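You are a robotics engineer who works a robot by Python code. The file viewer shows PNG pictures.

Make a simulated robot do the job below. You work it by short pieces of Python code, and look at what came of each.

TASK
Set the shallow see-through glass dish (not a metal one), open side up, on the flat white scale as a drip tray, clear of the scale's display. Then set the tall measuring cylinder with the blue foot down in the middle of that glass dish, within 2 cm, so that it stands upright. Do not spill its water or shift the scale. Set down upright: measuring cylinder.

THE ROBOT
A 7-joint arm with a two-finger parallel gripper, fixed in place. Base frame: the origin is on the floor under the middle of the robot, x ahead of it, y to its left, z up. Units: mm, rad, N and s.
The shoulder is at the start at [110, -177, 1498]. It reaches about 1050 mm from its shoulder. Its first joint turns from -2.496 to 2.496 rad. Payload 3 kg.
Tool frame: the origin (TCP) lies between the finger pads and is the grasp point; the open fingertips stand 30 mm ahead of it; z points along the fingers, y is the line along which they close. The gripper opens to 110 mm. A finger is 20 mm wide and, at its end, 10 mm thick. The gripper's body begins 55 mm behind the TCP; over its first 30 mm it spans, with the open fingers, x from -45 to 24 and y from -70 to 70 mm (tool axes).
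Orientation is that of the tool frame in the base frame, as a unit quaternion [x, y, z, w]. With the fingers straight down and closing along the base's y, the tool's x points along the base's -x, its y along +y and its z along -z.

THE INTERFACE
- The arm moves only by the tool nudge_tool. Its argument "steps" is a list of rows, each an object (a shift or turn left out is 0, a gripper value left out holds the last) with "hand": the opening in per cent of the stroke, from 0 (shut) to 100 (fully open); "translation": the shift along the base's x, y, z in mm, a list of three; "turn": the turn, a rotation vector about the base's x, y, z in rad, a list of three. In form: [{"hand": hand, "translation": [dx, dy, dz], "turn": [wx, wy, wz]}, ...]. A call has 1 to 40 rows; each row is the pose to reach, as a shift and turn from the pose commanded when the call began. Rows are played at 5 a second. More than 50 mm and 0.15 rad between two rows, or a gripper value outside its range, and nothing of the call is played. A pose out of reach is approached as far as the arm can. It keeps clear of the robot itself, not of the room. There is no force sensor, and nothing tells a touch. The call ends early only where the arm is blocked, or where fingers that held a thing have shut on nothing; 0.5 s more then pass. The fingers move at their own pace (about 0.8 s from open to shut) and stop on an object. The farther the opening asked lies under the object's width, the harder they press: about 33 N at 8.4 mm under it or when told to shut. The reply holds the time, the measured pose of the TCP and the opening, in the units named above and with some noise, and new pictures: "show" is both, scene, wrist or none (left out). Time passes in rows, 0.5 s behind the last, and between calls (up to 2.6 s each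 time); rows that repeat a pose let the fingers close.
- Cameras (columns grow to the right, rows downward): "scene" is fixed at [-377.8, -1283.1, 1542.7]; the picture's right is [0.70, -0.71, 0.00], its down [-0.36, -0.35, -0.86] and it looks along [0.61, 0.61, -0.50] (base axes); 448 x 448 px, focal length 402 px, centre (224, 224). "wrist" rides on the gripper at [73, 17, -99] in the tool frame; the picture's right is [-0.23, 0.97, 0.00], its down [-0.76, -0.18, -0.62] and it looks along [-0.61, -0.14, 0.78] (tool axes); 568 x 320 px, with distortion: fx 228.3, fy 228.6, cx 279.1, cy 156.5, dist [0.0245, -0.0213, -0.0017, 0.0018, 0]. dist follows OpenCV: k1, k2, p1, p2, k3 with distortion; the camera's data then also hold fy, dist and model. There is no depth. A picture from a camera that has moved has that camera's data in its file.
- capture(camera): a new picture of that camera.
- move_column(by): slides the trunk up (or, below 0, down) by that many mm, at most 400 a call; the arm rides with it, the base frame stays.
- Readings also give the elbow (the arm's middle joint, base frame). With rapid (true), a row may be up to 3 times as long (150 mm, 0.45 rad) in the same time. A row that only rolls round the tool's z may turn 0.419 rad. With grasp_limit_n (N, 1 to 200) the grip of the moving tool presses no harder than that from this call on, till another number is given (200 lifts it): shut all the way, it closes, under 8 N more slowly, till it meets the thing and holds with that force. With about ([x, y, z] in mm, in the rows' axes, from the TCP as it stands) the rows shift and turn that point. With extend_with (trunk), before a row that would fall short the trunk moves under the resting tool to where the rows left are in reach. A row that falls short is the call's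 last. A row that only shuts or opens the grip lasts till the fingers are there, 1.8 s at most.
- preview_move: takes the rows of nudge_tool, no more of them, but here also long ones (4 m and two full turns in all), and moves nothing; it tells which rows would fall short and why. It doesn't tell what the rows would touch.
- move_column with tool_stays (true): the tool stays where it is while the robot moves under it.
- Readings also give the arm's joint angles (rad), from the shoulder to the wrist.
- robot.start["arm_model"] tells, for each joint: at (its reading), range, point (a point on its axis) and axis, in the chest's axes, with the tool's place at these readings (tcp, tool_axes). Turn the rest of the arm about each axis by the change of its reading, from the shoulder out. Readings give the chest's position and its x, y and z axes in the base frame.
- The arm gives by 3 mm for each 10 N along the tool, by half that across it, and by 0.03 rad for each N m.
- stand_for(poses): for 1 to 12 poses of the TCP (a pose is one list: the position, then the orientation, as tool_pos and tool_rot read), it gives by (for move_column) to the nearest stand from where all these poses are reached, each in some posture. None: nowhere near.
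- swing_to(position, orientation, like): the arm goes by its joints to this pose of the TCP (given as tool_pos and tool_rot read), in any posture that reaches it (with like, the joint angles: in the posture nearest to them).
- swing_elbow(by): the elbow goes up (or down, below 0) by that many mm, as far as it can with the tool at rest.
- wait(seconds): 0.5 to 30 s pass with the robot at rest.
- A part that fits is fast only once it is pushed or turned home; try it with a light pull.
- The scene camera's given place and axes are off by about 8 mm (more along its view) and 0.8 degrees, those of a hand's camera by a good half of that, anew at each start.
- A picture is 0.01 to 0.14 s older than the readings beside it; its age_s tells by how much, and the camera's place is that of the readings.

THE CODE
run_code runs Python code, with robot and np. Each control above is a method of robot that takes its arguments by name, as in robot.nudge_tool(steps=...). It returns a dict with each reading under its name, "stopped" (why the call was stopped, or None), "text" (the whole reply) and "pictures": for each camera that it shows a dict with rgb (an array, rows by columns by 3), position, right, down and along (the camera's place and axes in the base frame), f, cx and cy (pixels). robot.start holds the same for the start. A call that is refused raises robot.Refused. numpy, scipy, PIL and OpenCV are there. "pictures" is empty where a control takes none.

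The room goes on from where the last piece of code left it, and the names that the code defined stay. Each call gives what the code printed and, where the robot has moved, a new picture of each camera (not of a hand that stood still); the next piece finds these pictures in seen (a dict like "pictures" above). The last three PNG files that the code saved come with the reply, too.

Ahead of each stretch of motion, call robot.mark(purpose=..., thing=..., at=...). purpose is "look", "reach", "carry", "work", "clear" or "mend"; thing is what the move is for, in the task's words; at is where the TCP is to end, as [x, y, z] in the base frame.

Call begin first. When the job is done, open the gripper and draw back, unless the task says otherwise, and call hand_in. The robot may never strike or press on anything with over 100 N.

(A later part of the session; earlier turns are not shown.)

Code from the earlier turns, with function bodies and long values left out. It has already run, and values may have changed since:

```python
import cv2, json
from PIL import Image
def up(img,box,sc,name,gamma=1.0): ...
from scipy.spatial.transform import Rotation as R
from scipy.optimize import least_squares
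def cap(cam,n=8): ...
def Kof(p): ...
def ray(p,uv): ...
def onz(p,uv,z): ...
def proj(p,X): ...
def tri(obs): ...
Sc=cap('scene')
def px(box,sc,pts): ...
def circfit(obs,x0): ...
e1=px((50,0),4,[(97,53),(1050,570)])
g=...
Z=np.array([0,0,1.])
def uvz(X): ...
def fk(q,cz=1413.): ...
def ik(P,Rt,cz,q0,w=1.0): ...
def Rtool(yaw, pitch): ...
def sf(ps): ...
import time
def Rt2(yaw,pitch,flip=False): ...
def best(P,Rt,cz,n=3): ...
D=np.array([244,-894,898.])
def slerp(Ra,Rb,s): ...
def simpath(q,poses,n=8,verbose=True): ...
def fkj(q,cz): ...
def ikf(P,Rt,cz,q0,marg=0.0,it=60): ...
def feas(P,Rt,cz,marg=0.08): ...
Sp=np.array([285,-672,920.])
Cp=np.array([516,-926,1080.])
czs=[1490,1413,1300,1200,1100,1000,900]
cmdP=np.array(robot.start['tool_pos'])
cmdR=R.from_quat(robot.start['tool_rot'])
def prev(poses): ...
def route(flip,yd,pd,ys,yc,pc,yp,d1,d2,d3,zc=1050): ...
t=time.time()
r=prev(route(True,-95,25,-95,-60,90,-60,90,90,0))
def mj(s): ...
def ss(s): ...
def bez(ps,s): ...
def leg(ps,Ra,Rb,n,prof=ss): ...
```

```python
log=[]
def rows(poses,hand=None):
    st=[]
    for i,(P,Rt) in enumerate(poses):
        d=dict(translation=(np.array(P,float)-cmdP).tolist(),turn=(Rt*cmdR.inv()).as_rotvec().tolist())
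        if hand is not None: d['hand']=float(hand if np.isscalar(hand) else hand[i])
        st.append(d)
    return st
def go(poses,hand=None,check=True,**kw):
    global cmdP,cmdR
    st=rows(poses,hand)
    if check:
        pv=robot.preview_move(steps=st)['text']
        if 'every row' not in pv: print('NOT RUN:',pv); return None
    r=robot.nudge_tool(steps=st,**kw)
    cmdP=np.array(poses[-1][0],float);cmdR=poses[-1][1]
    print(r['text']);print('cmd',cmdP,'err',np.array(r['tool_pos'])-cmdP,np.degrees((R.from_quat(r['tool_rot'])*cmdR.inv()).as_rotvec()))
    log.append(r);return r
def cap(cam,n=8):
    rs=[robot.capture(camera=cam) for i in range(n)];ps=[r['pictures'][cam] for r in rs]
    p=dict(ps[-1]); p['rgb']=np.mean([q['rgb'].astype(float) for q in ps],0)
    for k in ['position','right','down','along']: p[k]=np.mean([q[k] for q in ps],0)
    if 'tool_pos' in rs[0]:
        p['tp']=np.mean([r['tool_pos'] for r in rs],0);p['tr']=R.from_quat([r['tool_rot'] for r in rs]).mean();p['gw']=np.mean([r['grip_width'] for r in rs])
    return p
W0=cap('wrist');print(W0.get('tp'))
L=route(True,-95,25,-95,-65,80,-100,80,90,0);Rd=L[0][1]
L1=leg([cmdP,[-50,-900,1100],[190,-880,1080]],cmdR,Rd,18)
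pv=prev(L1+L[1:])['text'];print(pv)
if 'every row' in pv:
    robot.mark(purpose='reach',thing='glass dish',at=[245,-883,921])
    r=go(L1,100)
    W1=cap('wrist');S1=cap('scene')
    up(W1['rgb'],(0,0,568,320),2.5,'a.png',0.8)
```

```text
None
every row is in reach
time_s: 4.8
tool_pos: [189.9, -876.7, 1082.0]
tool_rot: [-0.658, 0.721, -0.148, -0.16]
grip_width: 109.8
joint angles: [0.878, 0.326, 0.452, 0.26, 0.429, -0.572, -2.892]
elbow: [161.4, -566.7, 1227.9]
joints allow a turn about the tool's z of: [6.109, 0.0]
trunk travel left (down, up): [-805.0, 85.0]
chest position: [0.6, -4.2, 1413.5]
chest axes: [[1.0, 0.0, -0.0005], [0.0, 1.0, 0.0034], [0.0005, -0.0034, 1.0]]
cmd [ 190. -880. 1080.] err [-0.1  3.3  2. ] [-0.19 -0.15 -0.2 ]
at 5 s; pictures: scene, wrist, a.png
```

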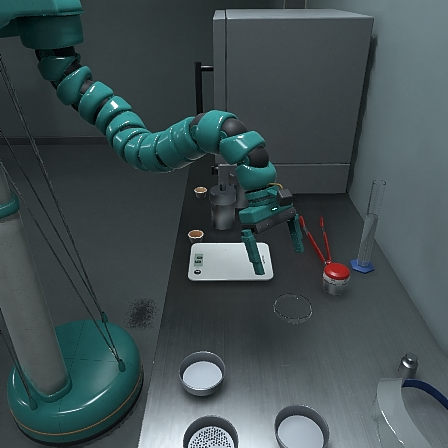

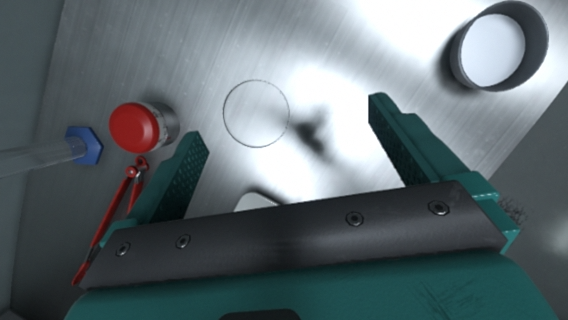

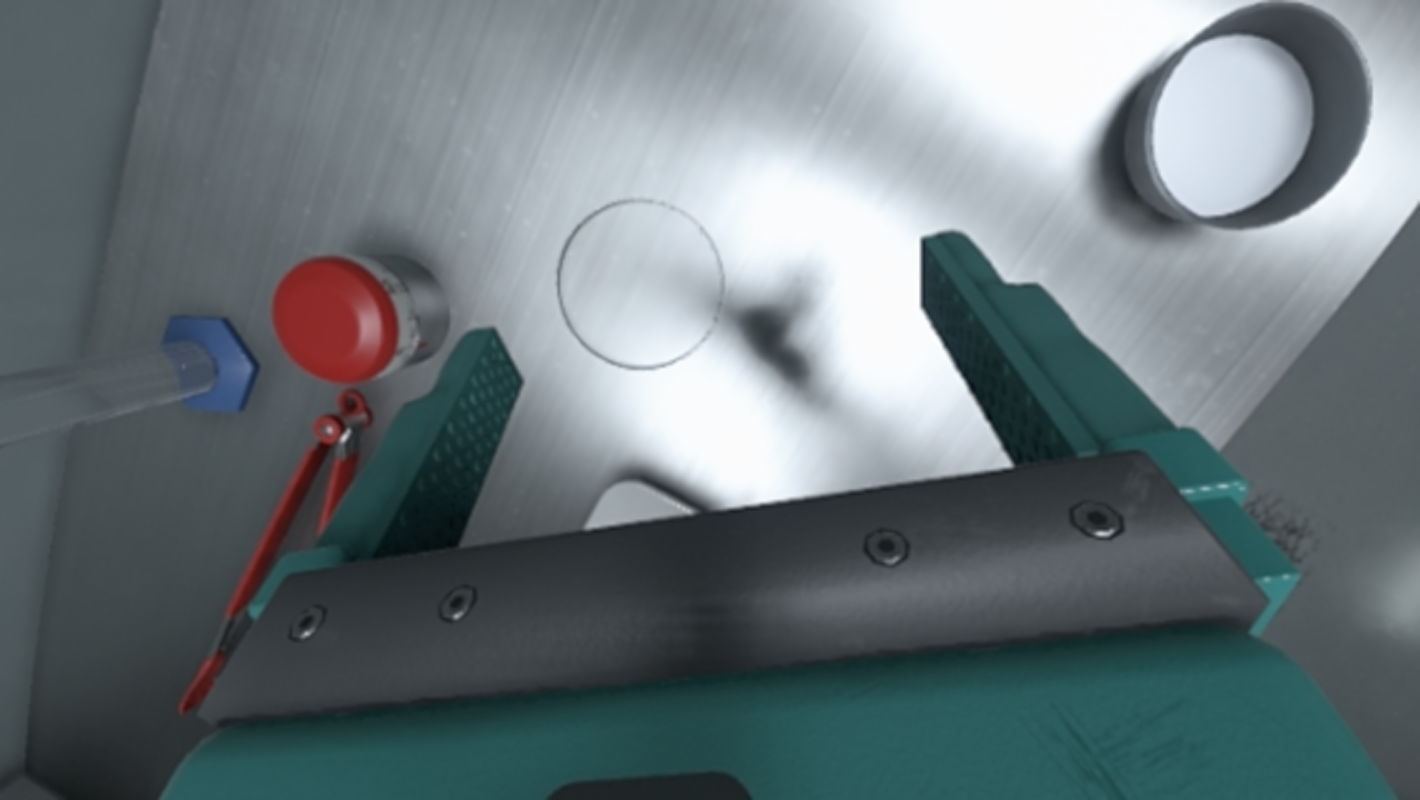

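```python
print(robot.capture(camera='wrist').keys())
W1['tp']=np.array(r['tool_pos']);W1['tr']=R.from_quat(r['tool_rot']);W0['tp']=np.array(robot.start['tool_pos']);W0['tr']=R.from_quat(robot.start['tool_rot'])
for W in [W0,W1]:
    M=W['tr'].as_matrix();print(M.T@(W['position']-W['tp']),[np.round(M.T@W[k],4).tolist() for k in ['right','down','along']])
def ov(p,box,sc,name,pts=None,gamma=0.8,lines=None,stretch=False):
    x0,y0,x1,y1=box
    a=p['rgb'][y0:y1,x0:x1].astype(np.float32)
    if stretch:
        lo,hi=np.percentile(a,[0.2,99.8]);a=(a-lo)/(hi-lo)*255
    a=255*(np.clip(a,0,255)/255)**gamma
    a=np.ascontiguousarray(np.clip(cv2.resize(a,None,fx=sc,fy=sc,interpolation=cv2.INTER_CUBIC),0,255).astype(np.uint8))
    if pts is not None:
        for u in proj(p,pts):
            c=(u-np.array([x0,y0])+.5)*sc-.5;cv2.circle(a,(int(round(c[0])),int(round(c[1]))),2,(255,40,40),-1)
    Image.fromarray(a).save(name)
tips=np.array([[sx*10,sy*55,30] for sx in(1,-1) for sy in (-1,1)]+[[sx*10,sy*65,30] for sx in(1,-1) for sy in (-1,1)],float)
T1=W1['tr'].apply(tips)+W1['tp']
ov(W1,(160,60,420,190),6,'a.png',T1)
ov(W1,(40,85,200,200),8,'b.png')
ov(S1,(235,200,385,305),8,'c.png',T1)
```

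```text
dict_keys(['stopped', 'text', 'taken', 'pictures'])
[  75.1    17.2  -100.02] [[-0.2279, 0.9736, 0.002], [-0.7633, -0.1775, -0.6211], [-0.6044, -0.1431, 0.7837]]
[ 74.99  18.25 -97.74] [[-0.2284, 0.9736, 0.0005], [-0.7611, -0.1782, -0.6238], [-0.6071, -0.1429, 0.7817]]
at 5 s; pictures: a.png, b.png, c.png
```

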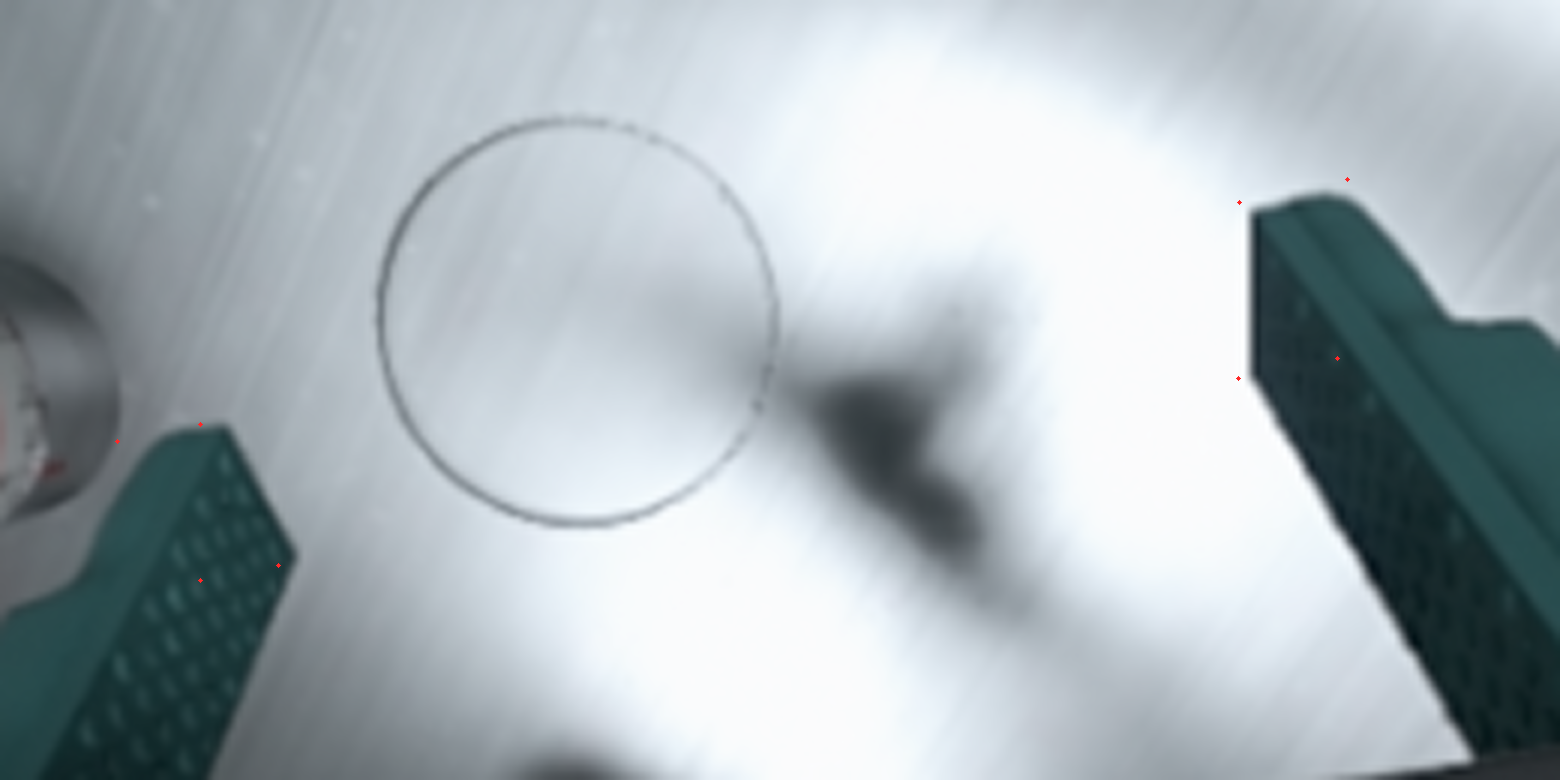

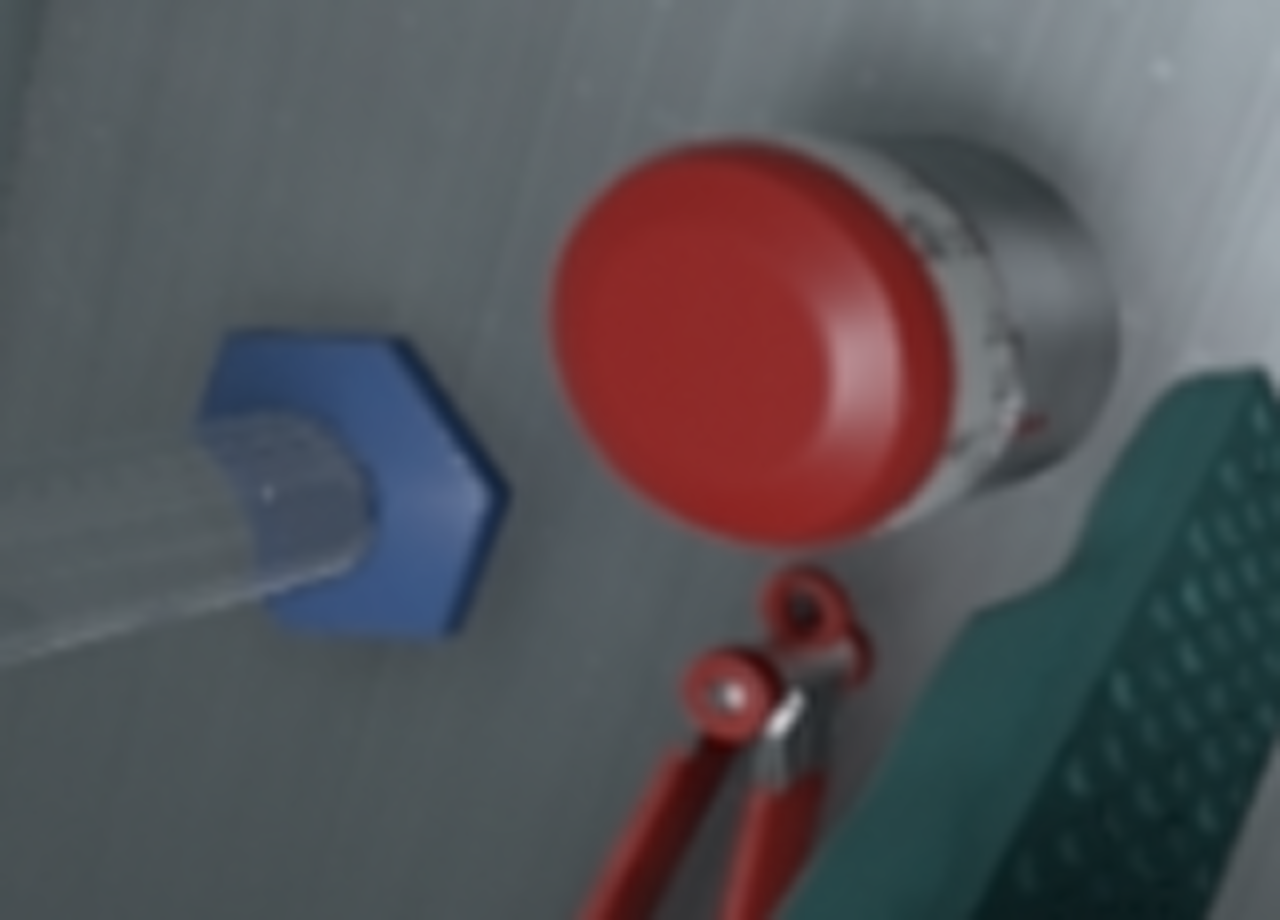

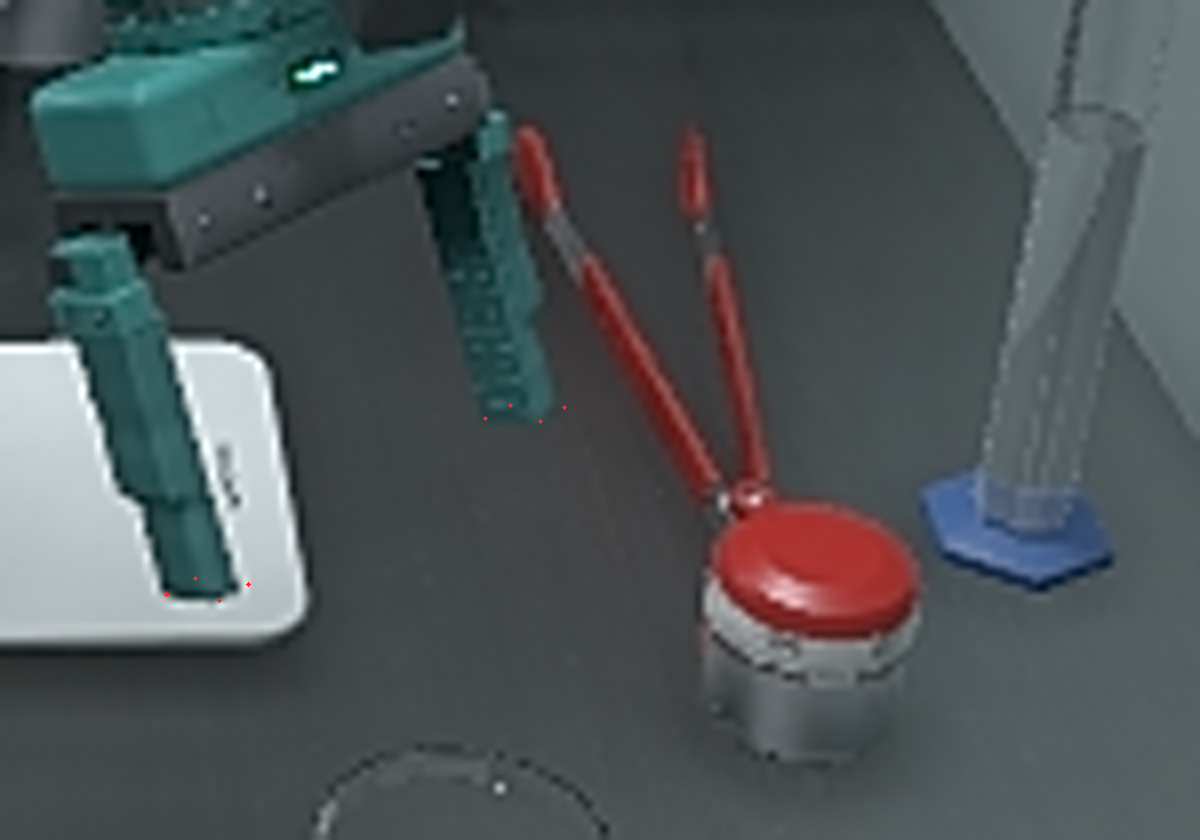

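```python
ps=[robot.capture(camera='wrist')['pictures']['wrist'] for i in range(6)]
print(np.array([np.r_[p['position'],1000*p['along']] for p in ps]))
ov(W1,(430,0,568,200),6,'a.png')
ov(S1,(170,340,240,405),12,'b.png')
ov(S1,(345,250,380,280),28,'c.png')
gW=px((160,60),6,[(570,120),(480,145),(420,195),(380,310),(400,410),(460,485),(580,524),(690,488),(758,408),(777,310),(760,245),(722,187),(650,137)])
print(circfit([(W1,gW),(Sc,g)],[244,-894,904,44]))
```

```text
[[ 169.  -901.2 1202.3  164.7  202.9 -965.3]
 [ 169.  -901.2 1202.3  164.7  202.9 -965.3]
 [ 169.  -901.2 1202.3  164.7  202.9 -965.3]
 [ 169.  -901.2 1202.3  164.7  202.9 -965.3]
 [ 169.  -901.2 1202.3  164.7  202.9 -965.3]
 [ 169.  -901.2 1202.3  164.7  202.9 -965.3]]
(array([ 231.12, -901.24,  916.86,   42.26]), np.float64(0.9108450685571176))
at 5 s; pictures: a.png, b.png, c.png
```

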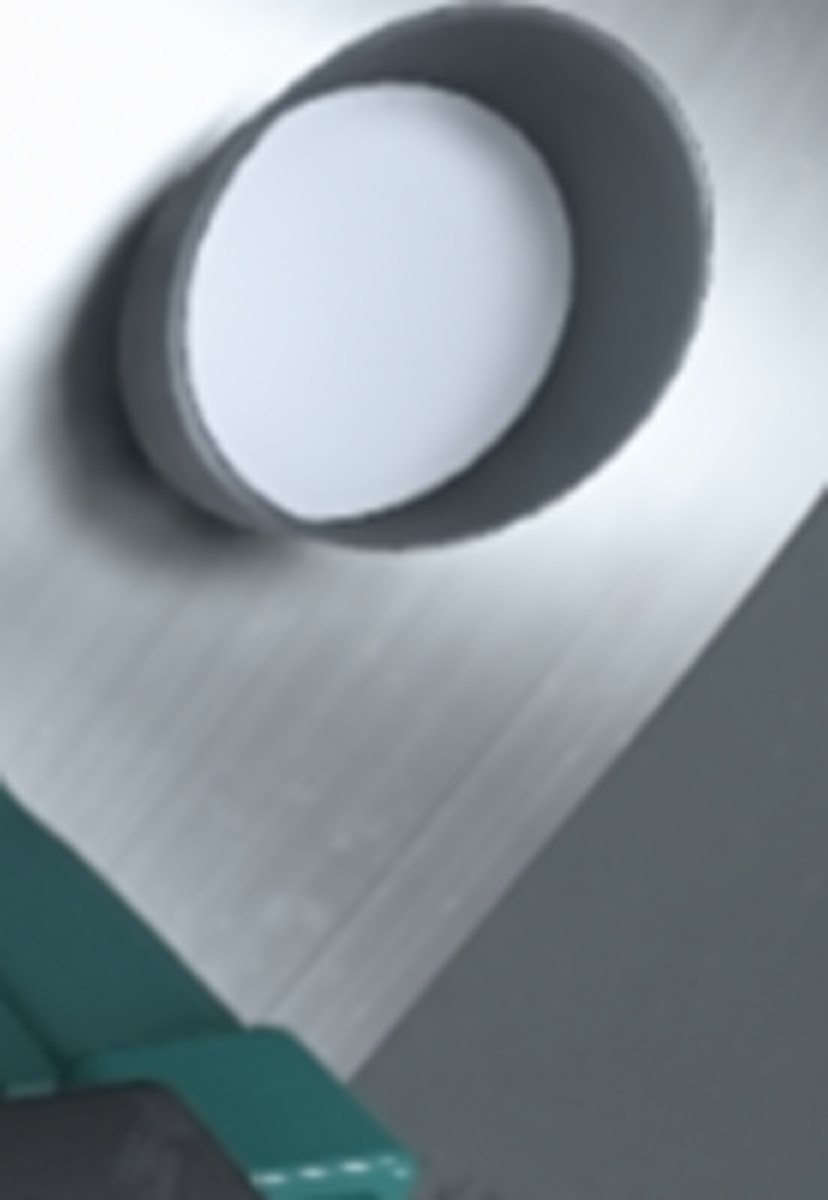

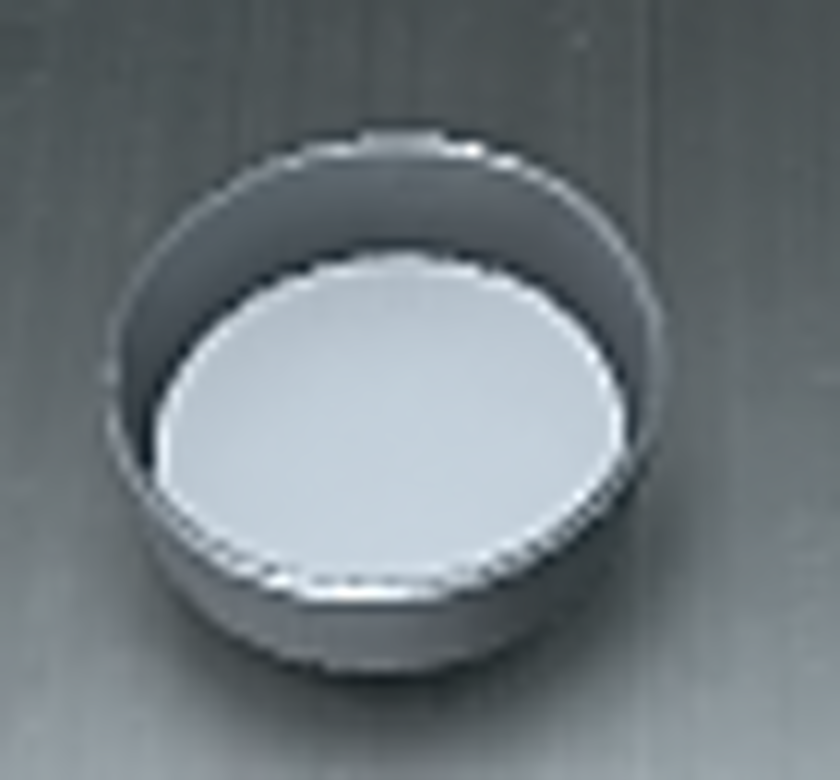

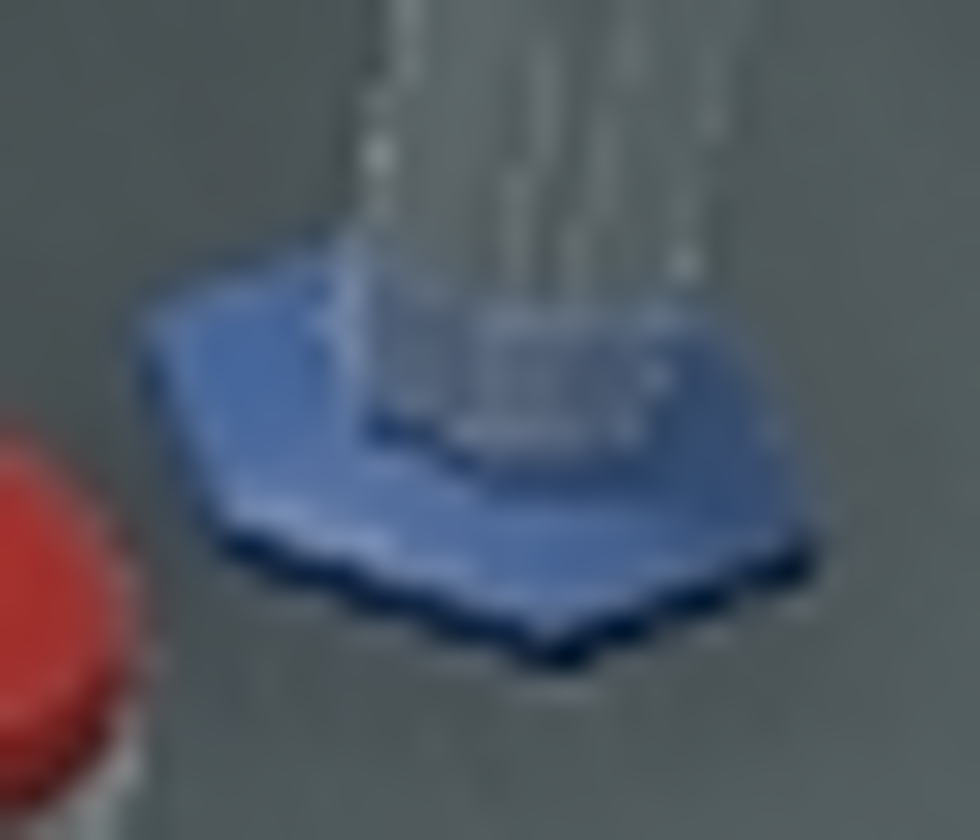

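```python
from scipy.ndimage import map_coordinates, gaussian_filter1d
MT=np.array([73.,17,-99]);MR=R.from_matrix(np.array([[-0.2282,0.9736,0.0],[-0.7615,-0.1785,-0.6231],[-0.6067,-0.1422,0.7821]]).T)
def camR(p): return R.from_matrix(np.stack([p['right'],p['down'],p['along']],1))
def toolof(p):
    Rt=camR(p)*MR.inv(); return p['position']-Rt.apply(MT),Rt
def adj(p,d):
    q=dict(p);Rc=camR(p);q['position']=p['position']+Rc.apply(d[:3]);M=(Rc*R.from_rotvec(np.radians(d[3:6]))).as_matrix()
    q['right'],q['down'],q['along']=M.T;return q
def refine(p,uv,n,w=2.5,mode='grad',tl=1.0):
    G=p['rgb'].mean(2);ts=np.arange(-w,w+.01,0.1);t=np.array([-n[1],n[0]])
    pr=np.mean([map_coordinates(G,[uv[1]+ts*n[1]+k*t[1],uv[0]+ts*n[0]+k*t[0]],order=3,mode='nearest') for k in np.linspace(-tl,tl,5)],0)
    sc=np.abs(gaussian_filter1d(pr,4,order=1)) if mode=='grad' else gaussian_filter1d(pr,5,order=2,mode='nearest')
    return uv+ts[np.argmax(sc)]*n
def edgepts(p,a,b,n=8,w=2.5):
    a=np.array(a,float);b=np.array(b,float);d=(b-a)/np.linalg.norm(b-a);nn=np.array([-d[1],d[0]])
    return np.array([refine(p,a+(b-a)*s_,nn,w,tl=3) for s_ in np.linspace(0.05,.95,n)])
def ringpts(p,pts,mode='grad',w=1.5):
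    c=pts.mean(0);return np.array([refine(p,u,(u-c)/np.linalg.norm(u-c),w,mode) for u in pts])
views={'S':Sc,'W0':W0,'W1':W1}
circ={'glass':([231,-901,917,42],[('S',g),('W1',ringpts(W1,gW,'dark'))]),
 'mrim':([-45,-890,925,43],[('S',px((170,340),12,[(400,132),(250,175),(150,260),(108,390),(150,510),(250,580),(370,603),(520,565),(630,470),(668,350),(630,245),(540,170)])),
      ('W1',px((430,0),6,[(490,2),(600,35),(680,120),(712,230),(680,370),(600,470),(500,530),(390,550),(280,525),(200,455),(168,340),(200,200),(280,90),(380,25)])),
      ('W0',px((50,0),4,[(700,526),(778,600),(700,670),(750,543),(762,650),(650,657),(650,536)]))]),
 'mfloor':([-45,-890,905,38],[('S',px((170,340),12,[(400,252),(280,288),(190,365),(155,450),(520,280),(595,345),(627,420)])),
      ('W1',px((430,0),6,[(390,82),(480,102),(548,170),(572,265),(545,370),(480,450),(400,503)])),
      ('W0',px((50,0),4,[(710,640),(660,625),(755,625)]))])}
hexo=[('S',px((345,250),28,[(135,315),(215,515),(553,635),(820,528),(728,320)]),[0,1,2,3,4],1),('W1',px((40,85),8,[(443,637),(490,492),(392,345),(230,335),(195,428),(275,628)]),[0,1,2,3,4,5],1),
      ('S',px((345,250),28,[(225,552),(555,672),(818,568)]),[1,2,3],0),('W1',px((40,85),8,[(462,633),(512,492),(410,342)]),[0,1,2],0)]
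pts3={'pivot':([440,-850,915],[('S',px((235,200),8,(750,493))),('W1',px((40,85),8,(728,695)))])}
front=[('S',edgepts(Sc,(186,180),(139,445))),('W0',edgepts(W0,e1[0],px((50,0),4,(900,488)),w=2)),('W1',edgepts(W1,*px((430,0),6,[(826,487),(352,1078)])))]
back=[('S',edgepts(Sc,(348,193),(410,297))),('W1',edgepts(W1,(64,2),(38,130),w=3))]
tipW=px((160,60),6,[(227,425),(1252,210),(298,555),(1252,375)])
toolS=[('W1',[0,60,30],px((235,200),8,(200,594))),('W1',[0,-60,30],px((235,200),8,(518,418)))]
def rays(p,uvs):
    n=cv2.undistortPoints(np.array(uvs,float).reshape(-1,1,2),Kof(p),np.array(p.get('dist',np.zeros(5)),float))[:,0]
    return n[:,:1]*p['right']+n[:,1:]*p['down']+p['along']
def onzs(p,uvs,z):
    v=rays(p,uvs);return p['position']+v*((z-p['position'][2])/v[:,2:])
def curve_res(p,uvs,X,T):
    a=proj(p,X);b=proj(p,X+T);t=(b-a);t/=np.linalg.norm(t,axis=1)[:,None];d=uvs-a
    return d[:,0]*t[:,1]-d[:,1]*t[:,0]
def circ_res(p,uvs,c):
    X=onzs(p,uvs,c[2]);d=X-c[:3];d/=np.linalg.norm(d,axis=1)[:,None]
    return curve_res(p,uvs,c[:3]+c[3]*d,np.cross(Z,d))
extra=[];extra0={}
def BA(verbose=True):
    P0={'dS':np.zeros(6),'dW':np.zeros(6),'tab':np.array([900,510,1095,0.]),'hex':np.array([503,-932,4,32,1.85]),'tipw':np.array([10.,55.])}
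    for k in views:
        if k!='S':P0['n'+k]=np.zeros(6)
    for k,v in list(circ.items())+list(pts3.items()):P0[k]=np.array(v[0],float)
    for k,v in extra0.items():P0[k]=np.array(v,float)
    ks=list(P0);ix=np.cumsum([0]+[len(P0[k]) for k in ks])
    def un(x):return {k:x[ix[i]:ix[i+1]] for i,k in enumerate(ks)}
    def cams(P):return {k:(adj(v,P['dS']) if k=='S' else adj(v,P['dW']+P['n'+k])) for k,v in views.items()}
    def f(x,parts=False):
        P=un(x);C=cams(P);o={}
        o['prior']=np.r_[P['dS']/[5,5,9,.5,.5,.5],P['dW']/[3,3,5,.3,.3,.3],(P['tipw']-[10,55])/[.5,.3]]
        for k in views:
            if k!='S':o['n'+k]=P['n'+k]/[.7,.7,.7,.1,.1,.1]
        for k,v in circ.items():
            for c,u in v[1]:o[k+c]=circ_res(C[c],u,P[k])/.5
        for k,v in pts3.items():
            for c,u in v[1]:o[k+c]=(proj(C[c],P[k])[0]-u)/.5
        h=P['hex'];T=P['tab']
        for c,u,ii,top in hexo:
            an=h[4]+np.array(ii)*np.pi/3;X=np.c_[h[0]+h[3]*np.cos(an),h[1]+h[3]*np.sin(an),np.full(len(ii),T[0]+top*h[2])]
            o['hex%s%d'%(c,top)]=(proj(C[c],X)-u).ravel()/.6
        an=np.radians(45+T[3]);Uu=np.array([np.cos(an),np.sin(an),0]);Vv=np.array([Uu[1],-Uu[0],0])
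        for nm,Ls,vv in [('fr',front,T[1]),('bk',back,T[2])]:
            for c,u in Ls:
                X=onzs(C[c],u,T[0]);X=X+np.outer(vv-X@Vv,Vv);o[nm+c]=curve_res(C[c],u,X,Uu)/.8
        tp,tr=toolof(W1)
        o['tips']=(proj(adj(W1,P['dW']),tr.apply(tips[:4]*[P['tipw'][0]/10,P['tipw'][1]/55,1])+tp)-tipW).ravel()/.4
        for i,(k,X,u) in enumerate(toolS):
            tp,tr=toolof(views[k]);o['tS%d'%i]=(proj(C['S'],tr.apply(X)+tp)[0]-u)/.7
        for e in extra:o.update(e(P,C))
        return o if parts else np.concatenate(list(o.values()))
    s=least_squares(f,np.concatenate([P0[k] for k in ks]),loss='soft_l1',f_scale=1.5,x_scale='jac')
    P=un(s.x);sd=un(np.sqrt(np.diag(np.linalg.pinv(s.jac.T@s.jac))))
    if verbose:
        for k in ks:
            if not k.startswith('f_'):print(k,P[k],'+-',sd[k])
        print({k:round(float(np.sqrt(np.mean(v**2))),1) for k,v in f(s.x,True).items() if not k.startswith('f_')})
    return P,cams(P)
print(toolof(W0)[0],toolof(W1)[0])
P,C=BA()
```

```text
[-216.39 -731.81 1191.72] [ 188.53 -878.84 1081.73]
dS [  2.95  -4.31 -11.64  -0.36  -0.13   0.24] +- [3.15 3.62 4.06 0.23 0.2  0.2 ]
dW [-0.72 -2.3  -2.8  -0.15 -0.19 -0.21] +- [0.46 0.53 0.92 0.19 0.14 0.13]
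tab [ 895.54  499.94 1099.59   -0.06] +- [1.57 2.43 2.96 0.18]
hex [ 505.66 -934.97    4.42   32.37    1.76] +- [2.54 1.26 0.72 0.4  0.01]
tipw [ 9.51 55.17] +- [0.16 0.32]
nW0 [ 0.01  0.31  0.06 -0.04  0.01  0.  ] +- [0.66 0.73 0.7  0.1  0.09 0.1 ]
nW1 [-0.06  0.41 -0.29 -0.02 -0.03  0.  ] +- [0.66 0.69 0.71 0.09 0.1  0.09]
glass [ 233.98 -902.88  909.59   43.05] +- [1.04 0.87 1.67 0.3 ]
mrim [ -43.69 -892.79  919.98   44.96] +- [1.17 0.9  1.55 0.26]
mfloor [ -43.25 -893.14  899.91   38.31] +- [1.23 0.97 1.83 0.52]
pivot [ 422.17 -879.46  927.1 ] +- [3.6  1.32 3.48]
{'prior': 0.7, 'nW0': 0.2, 'nW1': 0.3, 'glassS': 0.6, 'glassW1': 0.7, 'mrimS': 0.5, 'mrimW1': 0.6, 'mrimW0': 2.2, 'mfloorS': 0.5, 'mfloorW1': 0.4, 'mfloorW0': 0.6, 'pivotS': 0.2, 'pivotW1': 0.1, 'hexS1': 0.5, 'hexW11': 3.2, 'hexS0': 0.4, 'hexW10': 0.4, 'frS': 0.3, 'frW0': 0.2, 'frW1': 0.1, 'bkS': 1.1, 'bkW1': 0.3, 'tips': 0.4, 'tS0': 1.1, 'tS1': 1.2}
at 5 s; pictures: none, as the robot has not moved
```

```python
hexo[1]=('W1',hexo[1][1][:4],[0,1,2,3],1)
robot.mark(purpose='reach',thing='glass dish',at=[235,-894,929])
r=robot.move_column(by=-80);print(r['text']);cmdP=cmdP-80*Z;log.append(r)
W2=cap('wrist');S2=cap('scene');print(toolof(W2)[0],cmdP)
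def ring(c,n=36,dz=0,dr=0):
    a=np.linspace(0,2*np.pi,n,endpoint=False);return np.c_[c[0]+(c[3]+dr)*np.cos(a),c[1]+(c[3]+dr)*np.sin(a),np.full(n,c[2]+dz)]
ov(adj(W2,P['dW']),(170,35,310,165),8,'a.png',ring(P['glass']),stretch=True,gamma=1.3)
ov(adj(W2,P['dW']),(0,0,568,320),2.5,'b.png')
```

```text
time_s: 6.3
tool_pos: [189.9, -876.4, 1002.4]
tool_rot: [-0.658, 0.721, -0.148, -0.159]
grip_width: 109.8
joint angles: [0.878, 0.326, 0.452, 0.258, 0.428, -0.571, -2.894]
elbow: [163.9, -571.7, 1151.8]
trunk travel left (down, up): [-725.0, 165.0]
chest position: [1.7, -4.6, 1332.5]
chest axes: [[1.0, 0.0, -0.0005], [0.0, 1.0, 0.0033], [0.0005, -0.0033, 1.0]]
[ 188.25 -879.64 1000.73] [ 190. -880. 1000.]
at 6 s; pictures: scene, wrist, a.png, b.png
```

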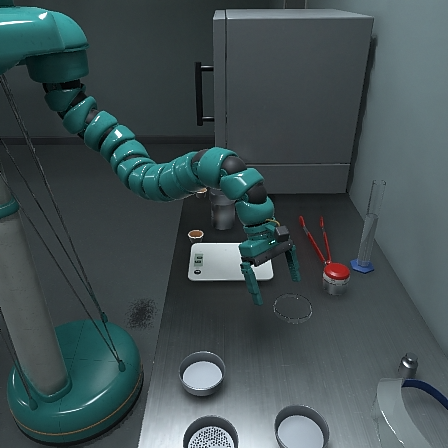

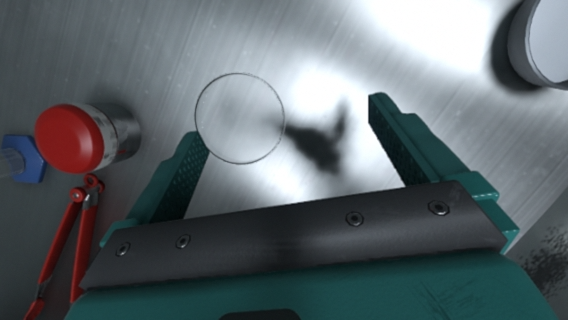

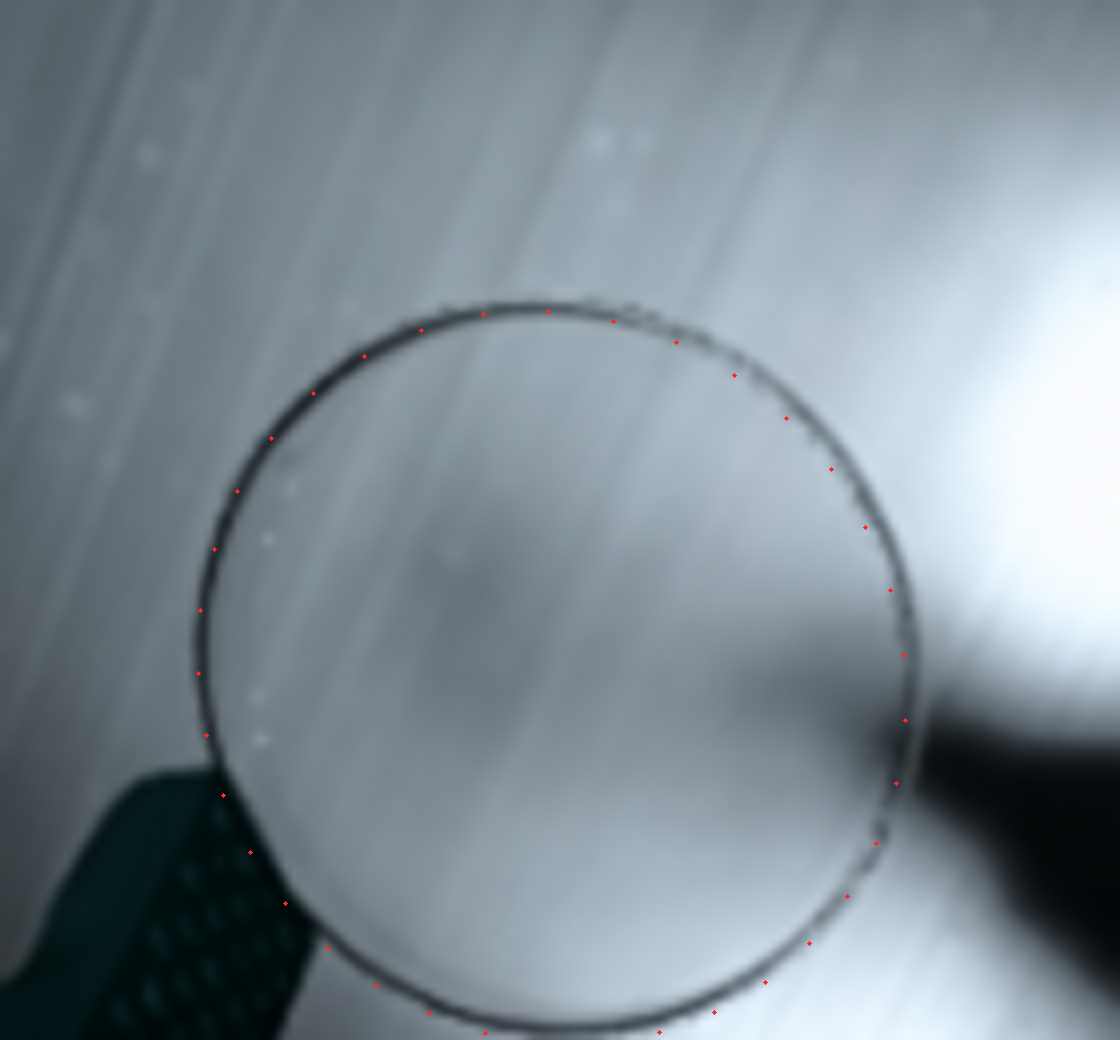

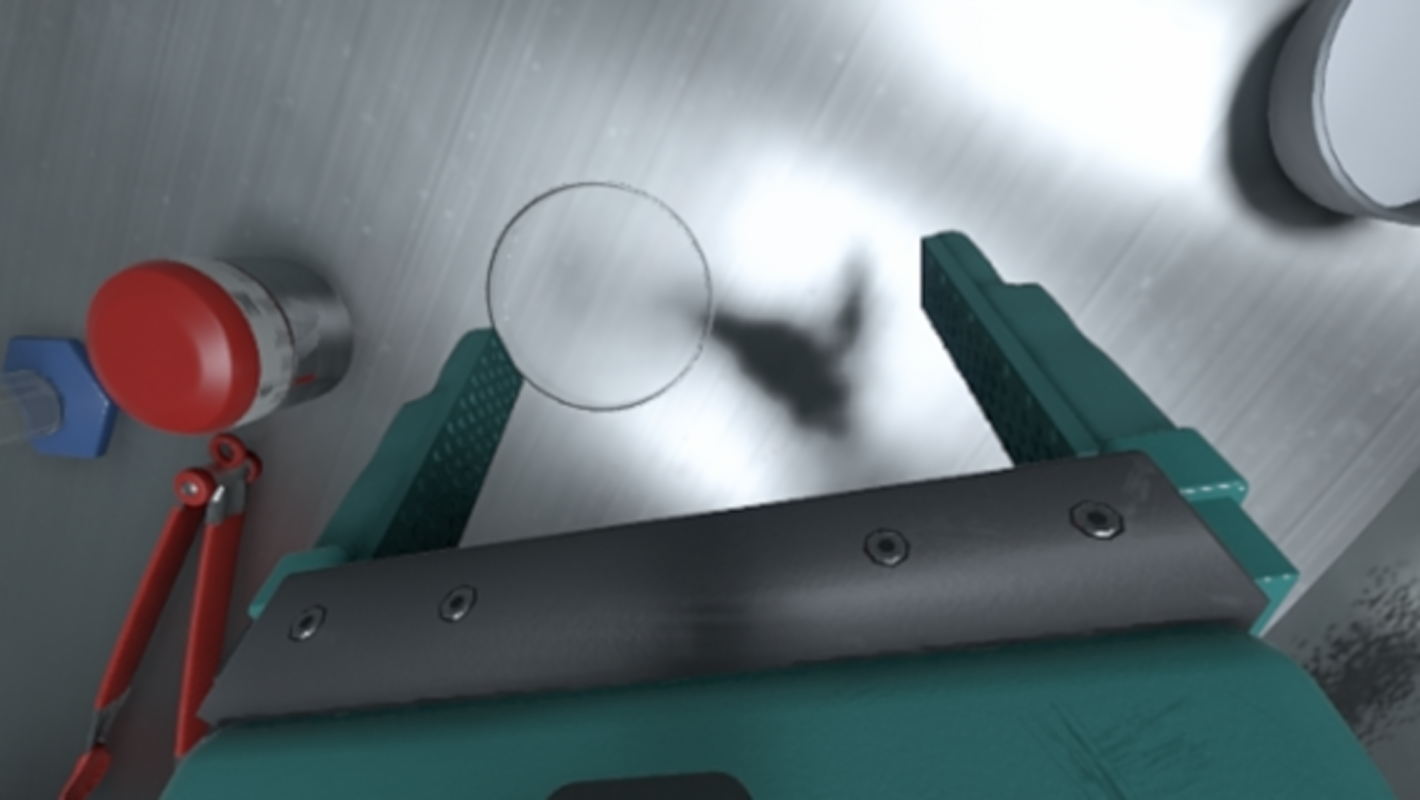

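```python
views['W2']=W2
g2=px((170,35),8,[(535,308),(420,330),(310,392),(236,490),(202,620),(206,720),(375,982),(470,1018),(570,1028),(660,1018),(765,965),(840,895),(908,730),(900,580),(850,475),(790,398),(700,340)])
circ['glass'][1].append(('W2',ringpts(W2,g2,'dark')))
pts3['pivot'][1].append(('W2',px((0,0),2.5,(191,489))))
front.append(('W2',edgepts(W2,*px((0,0),2.5,[(1418,470),(1275,625)]))))
GM=np.ones((320,568),np.uint8)
cv2.fillPoly(GM,[np.array([(55,320),(72,280),(110,215),(150,160),(185,125),(203,125),(215,152),(190,212),(398,182),(362,125),(362,88),(390,86),(425,110),(505,185),(526,232),(510,255),(568,310),(568,320)])],0)
def ortho(p,z,x0=-250,x1=650,y0=-1200,y1=-450,res=1.0):
    xs,ys=np.meshgrid(np.arange(x0,x1,res),np.arange(y0,y1,res));X=np.stack([xs,ys,np.full_like(xs,z)],-1)-p['position']
    d=X@p['along'];a=(X@p['right'])/d;b=(X@p['down'])/d;k1,k2,p1,p2,_=p.get('dist',np.zeros(5));r2=a*a+b*b;f=1+k1*r2+k2*r2*r2
    u=(a*f+2*p1*a*b+p2*(r2+2*a*a))*p['f']+p['cx'];v=(b*f+p1*(r2+2*b*b)+2*p2*a*b)*p.get('fy',p['f'])+p['cy']
    u[(d<=0)|(r2>2.5)]=-10;u=u.astype(np.float32);v=v.astype(np.float32)
    im=cv2.remap(p['rgb'].astype(np.float32),u,v,cv2.INTER_CUBIC)
    m=cv2.remap(GM if 'dist' in p else np.ones((448,448),np.uint8),u,v,cv2.INTER_NEAREST)
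    return im,m
def hp(im):
    g_=np.log(im.mean(2).clip(5,None));return cv2.GaussianBlur(g_,(0,0),1.0)-cv2.GaussianBlur(g_,(0,0),3)
def texmatch(ka,kb,P,h=14,w=4,thr=0.8):
    A=adj(views[ka],P['dW']);B=adj(views[kb],P['dW']);z=P['tab'][0]
    ia,ma=ortho(A,z);ib,mb=ortho(B,z);ha=hp(ia);hb=hp(ib)
    bad=cv2.dilate(((np.abs(ha)>.04)|(np.abs(hb)>.04)|(ma==0)|(mb==0)|(ia.mean(2)>200)|(ib.mean(2)>200)).astype(np.uint8),np.ones((2*h+7,2*h+7)))
    cs=cv2.goodFeaturesToTrack(ha,60,0.03,18,mask=(1-bad).astype(np.uint8),blockSize=5)
    out=[]
    for c in ([] if cs is None else cs[:,0].astype(int)):
        x,y=c
        if min(x,y)<h+w or y>ha.shape[0]-h-w-2 or x>ha.shape[1]-h-w-2:continue
        m=cv2.matchTemplate(hb[y-h-w:y+h+w+1,x-h-w:x+h+w+1],ha[y-h:y+h+1,x-h:x+h+1],cv2.TM_CCOEFF_NORMED)
        j,i=np.unravel_index(m.argmax(),m.shape)
        if m.max()<thr or i in(0,2*w) or j in(0,2*w):continue
        q=m[j-1:j+2,i-1:i+2];gr=np.array([q[1,2]-q[1,0],q[2,1]-q[0,1]])/2;xy=(q[2,2]+q[0,0]-q[0,2]-q[2,0])/4
        d=-np.linalg.solve([[q[1,2]+q[1,0]-2*q[1,1],xy],[xy,q[2,1]+q[0,1]-2*q[1,1]]],gr)
        if np.abs(d).max()>1:continue
        Xa=np.array([x-250,y-1200,z]);Xb=Xa+[i-w+d[0],j-w+d[1],0]
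        out.append((proj(A,Xa)[0],proj(B,Xb)[0]))
    return np.array(out)
tex={}
def texres(P,C):
    return {'tex'+a+b:(proj(C[a],onzs(C[b],m[:,1],P['tab'][0]))-m[:,0]).ravel()/.35 for (a,b),m in tex.items() if len(m)}
extra.append(texres)
tex['W1','W2']=texmatch('W1','W2',P);print(len(tex['W1','W2']))
P,C=BA()
ov(Sc,(180,230,285,292),12,'a.png')
```

```text
20
dS [  2.86  -4.84 -12.98  -0.43  -0.13   0.21] +- [3.06 3.72 3.8  0.23 0.19 0.19]
dW [-0.59 -2.04 -2.9  -0.05 -0.24 -0.21] +- [0.4  0.45 0.96 0.15 0.12 0.12]
tab [ 894.72  499.41 1100.21   -0.03] +- [1.38 2.2  2.64 0.17]
hex [ 505.92 -935.2     4.38   32.5     1.78] +- [2.17 1.07 0.71 0.4  0.01]
tipw [ 9.51 55.21] +- [0.16 0.33]
nW0 [-0.05  0.23  0.03 -0.03 -0.    0.01] +- [0.65 0.71 0.7  0.1  0.09 0.1 ]
nW1 [ 0.12  0.04  0.09  0.    0.   -0.01] +- [0.53 0.55 0.56 0.08 0.08 0.07]
nW2 [-0.24  0.54 -0.43 -0.02 -0.04  0.02] +- [0.52 0.58 0.54 0.08 0.07 0.07]
glass [ 233.63 -903.62  909.15   43.03] +- [0.79 0.65 1.53 0.27]
mrim [ -44.28 -893.31  919.39   45.01] +- [1.06 0.76 1.4  0.24]
mfloor [ -43.85 -893.73  899.26   38.37] +- [1.11 0.83 1.68 0.51]
pivot [ 423.1  -879.43  925.16] +- [2.95 0.99 2.53]
{'prior': 0.7, 'nW0': 0.2, 'nW1': 0.1, 'nW2': 0.5, 'glassS': 0.6, 'glassW1': 0.7, 'glassW2': 1.0, 'mrimS': 0.5, 'mrimW1': 0.6, 'mrimW0': 2.2, 'mfloorS': 0.5, 'mfloorW1': 0.4, 'mfloorW0': 0.6, 'pivotS': 0.2, 'pivotW1': 0.5, 'pivotW2': 0.3, 'hexS1': 0.4, 'hexW11': 0.6, 'hexS0': 0.3, 'hexW10': 0.3, 'frS': 0.3, 'frW0': 0.1, 'frW1': 0.2, 'frW2': 0.1, 'bkS': 1.0, 'bkW1': 0.4, 'tips': 0.4, 'tS0': 1.4, 'tS1': 1.4, 'texW1W2': 0.4}
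at 6 s; pictures: a.png
```

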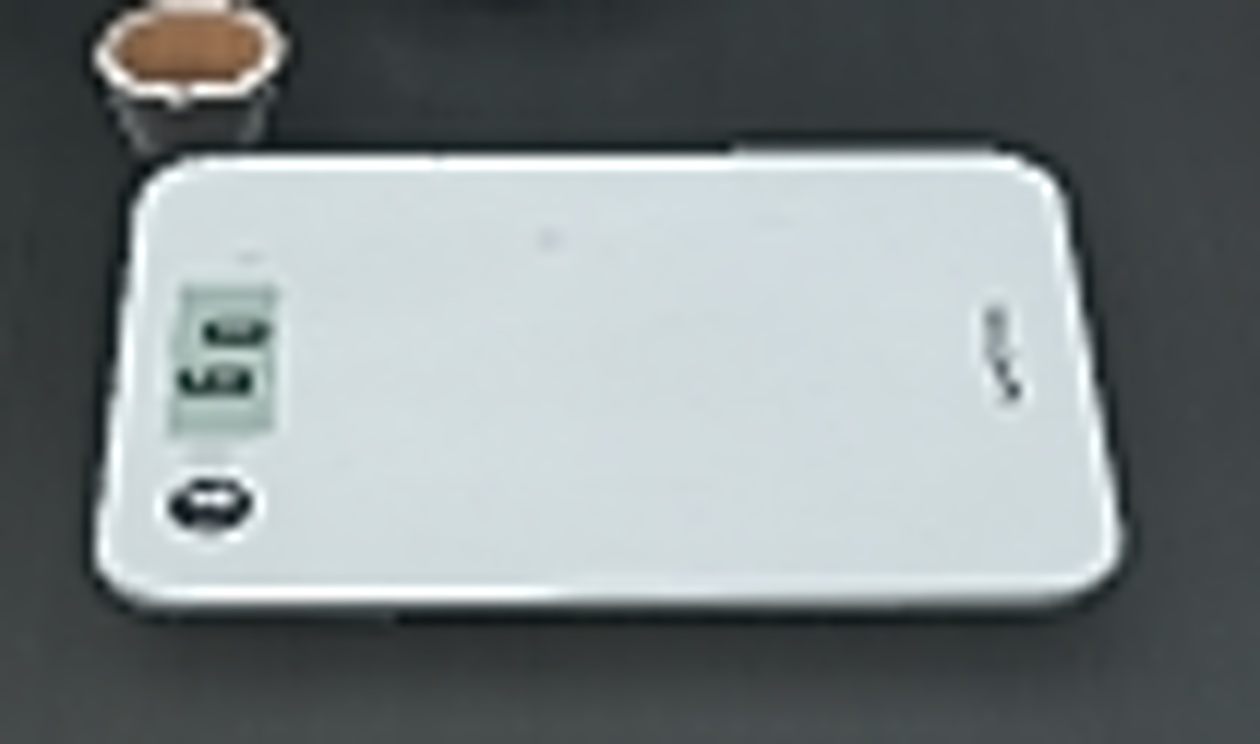

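```python
scS=px((180,230),12,[(140,155),(1058,148),(1135,603),(85,608)])
for z in [908,914,920]:
    print(z,uvz(onzs(C['S'],scS,z)).tolist(),'W1 edges',uvz(onzs(C['W1'],px((0,0),2.5,[(586,524),(603,495),(650,486),(690,510)]),z)).tolist())
print('display',uvz(onzs(C['S'],px((180,230),12,[(278,285),(273,436),(210,504),(1000,355)]),914)))
def hd(yaw): return np.array([np.cos(np.radians(yaw)),np.sin(np.radians(yaw)),0])
off=toolof(W2)[0]-cmdP;print('off',off)
yd=-98;Rd=Rt2(yd,25,True)
Gd=np.r_[P['glass'][:2],P['tab'][0]+3+31.4]-8*hd(yd)-off
Sg=np.array([276,-690,Gd[2]+19])-8*hd(yd)
L=leg([cmdP,Gd+62*Z,Gd+38*Z,Gd],cmdR,Rd,9)
pv=prev(L+leg([Gd,Gd+70*Z,Sg+50*Z,Sg],Rd,Rd,10)+[(Sg+40*Z,Rd)])['text'];print(pv)
if 'every row' in pv:
    robot.mark(purpose='reach',thing='glass dish',at=Gd.round().tolist())
    r=go(L,100)
    W3=cap('wrist');S3=cap('scene');print(toolof(W3)[0])
    ov(adj(W3,P['dW']),(170,35,410,205),6,'a.png',ring(P['glass']))
    ov(adj(S3,P['dS']),(245,250,345,345),10,'b.png')
```

```text
908 [[-201.9, 549.8, 908.0], [-201.5, 773.4, 908.0], [-377.3, 772.3, 908.0], [-376.6, 549.4, 908.0]] W1 edges [[-336.4, 771.2, 908.0], [-358.1, 770.3, 908.0], [-377.1, 749.2, 908.0], [-375.7, 722.6, 908.0]]
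914 [[-211.0, 550.7, 914.0], [-210.6, 772.2, 914.0], [-384.8, 771.1, 914.0], [-384.1, 550.3, 914.0]] W1 edges [[-340.1, 770.9, 914.0], [-361.4, 770.1, 914.0], [-379.9, 749.4, 914.0], [-378.7, 723.4, 914.0]]
920 [[-220.2, 551.5, 920.0], [-219.8, 771.0, 920.0], [-392.3, 769.9, 920.0], [-391.6, 551.2, 920.0]] W1 edges [[-343.8, 770.6, 920.0], [-364.6, 769.8, 920.0], [-382.8, 749.5, 920.0], [-381.6, 724.1, 920.0]]
display [[-266.1  586.2  914. ]
 [-324.3  587.4  914. ]
 [-348.7  574.7  914. ]
 [-295.6  750.6  914. ]]
off [-1.75  0.36  0.73]
every row is in reach
time_s: 8.4
tool_pos: [235.6, -893.0, 931.4]
tool_rot: [-0.643, 0.735, -0.142, -0.162]
grip_width: 109.8
joint angles: [0.815, 0.356, 0.379, 0.168, 0.225, -0.473, -2.85]
elbow: [219.5, -576.6, 1132.8]
joints allow a turn about the tool's z of: [5.934, -0.175]
trunk travel left (down, up): [-725.0, 165.0]
chest position: [2.0, -4.3, 1332.6]
chest axes: [[1.0, 0.0, -0.0007], [0.0, 1.0, 0.0031], [0.0007, -0.0031, 1.0]]
cmd [ 236.49 -896.06  928.39] err [-0.89  3.06  3.01] [ 0.12 -0.04  0.37]
[ 234.88 -894.05  931.31]
at 8 s; pictures: scene, wrist, a.png, b.png
```

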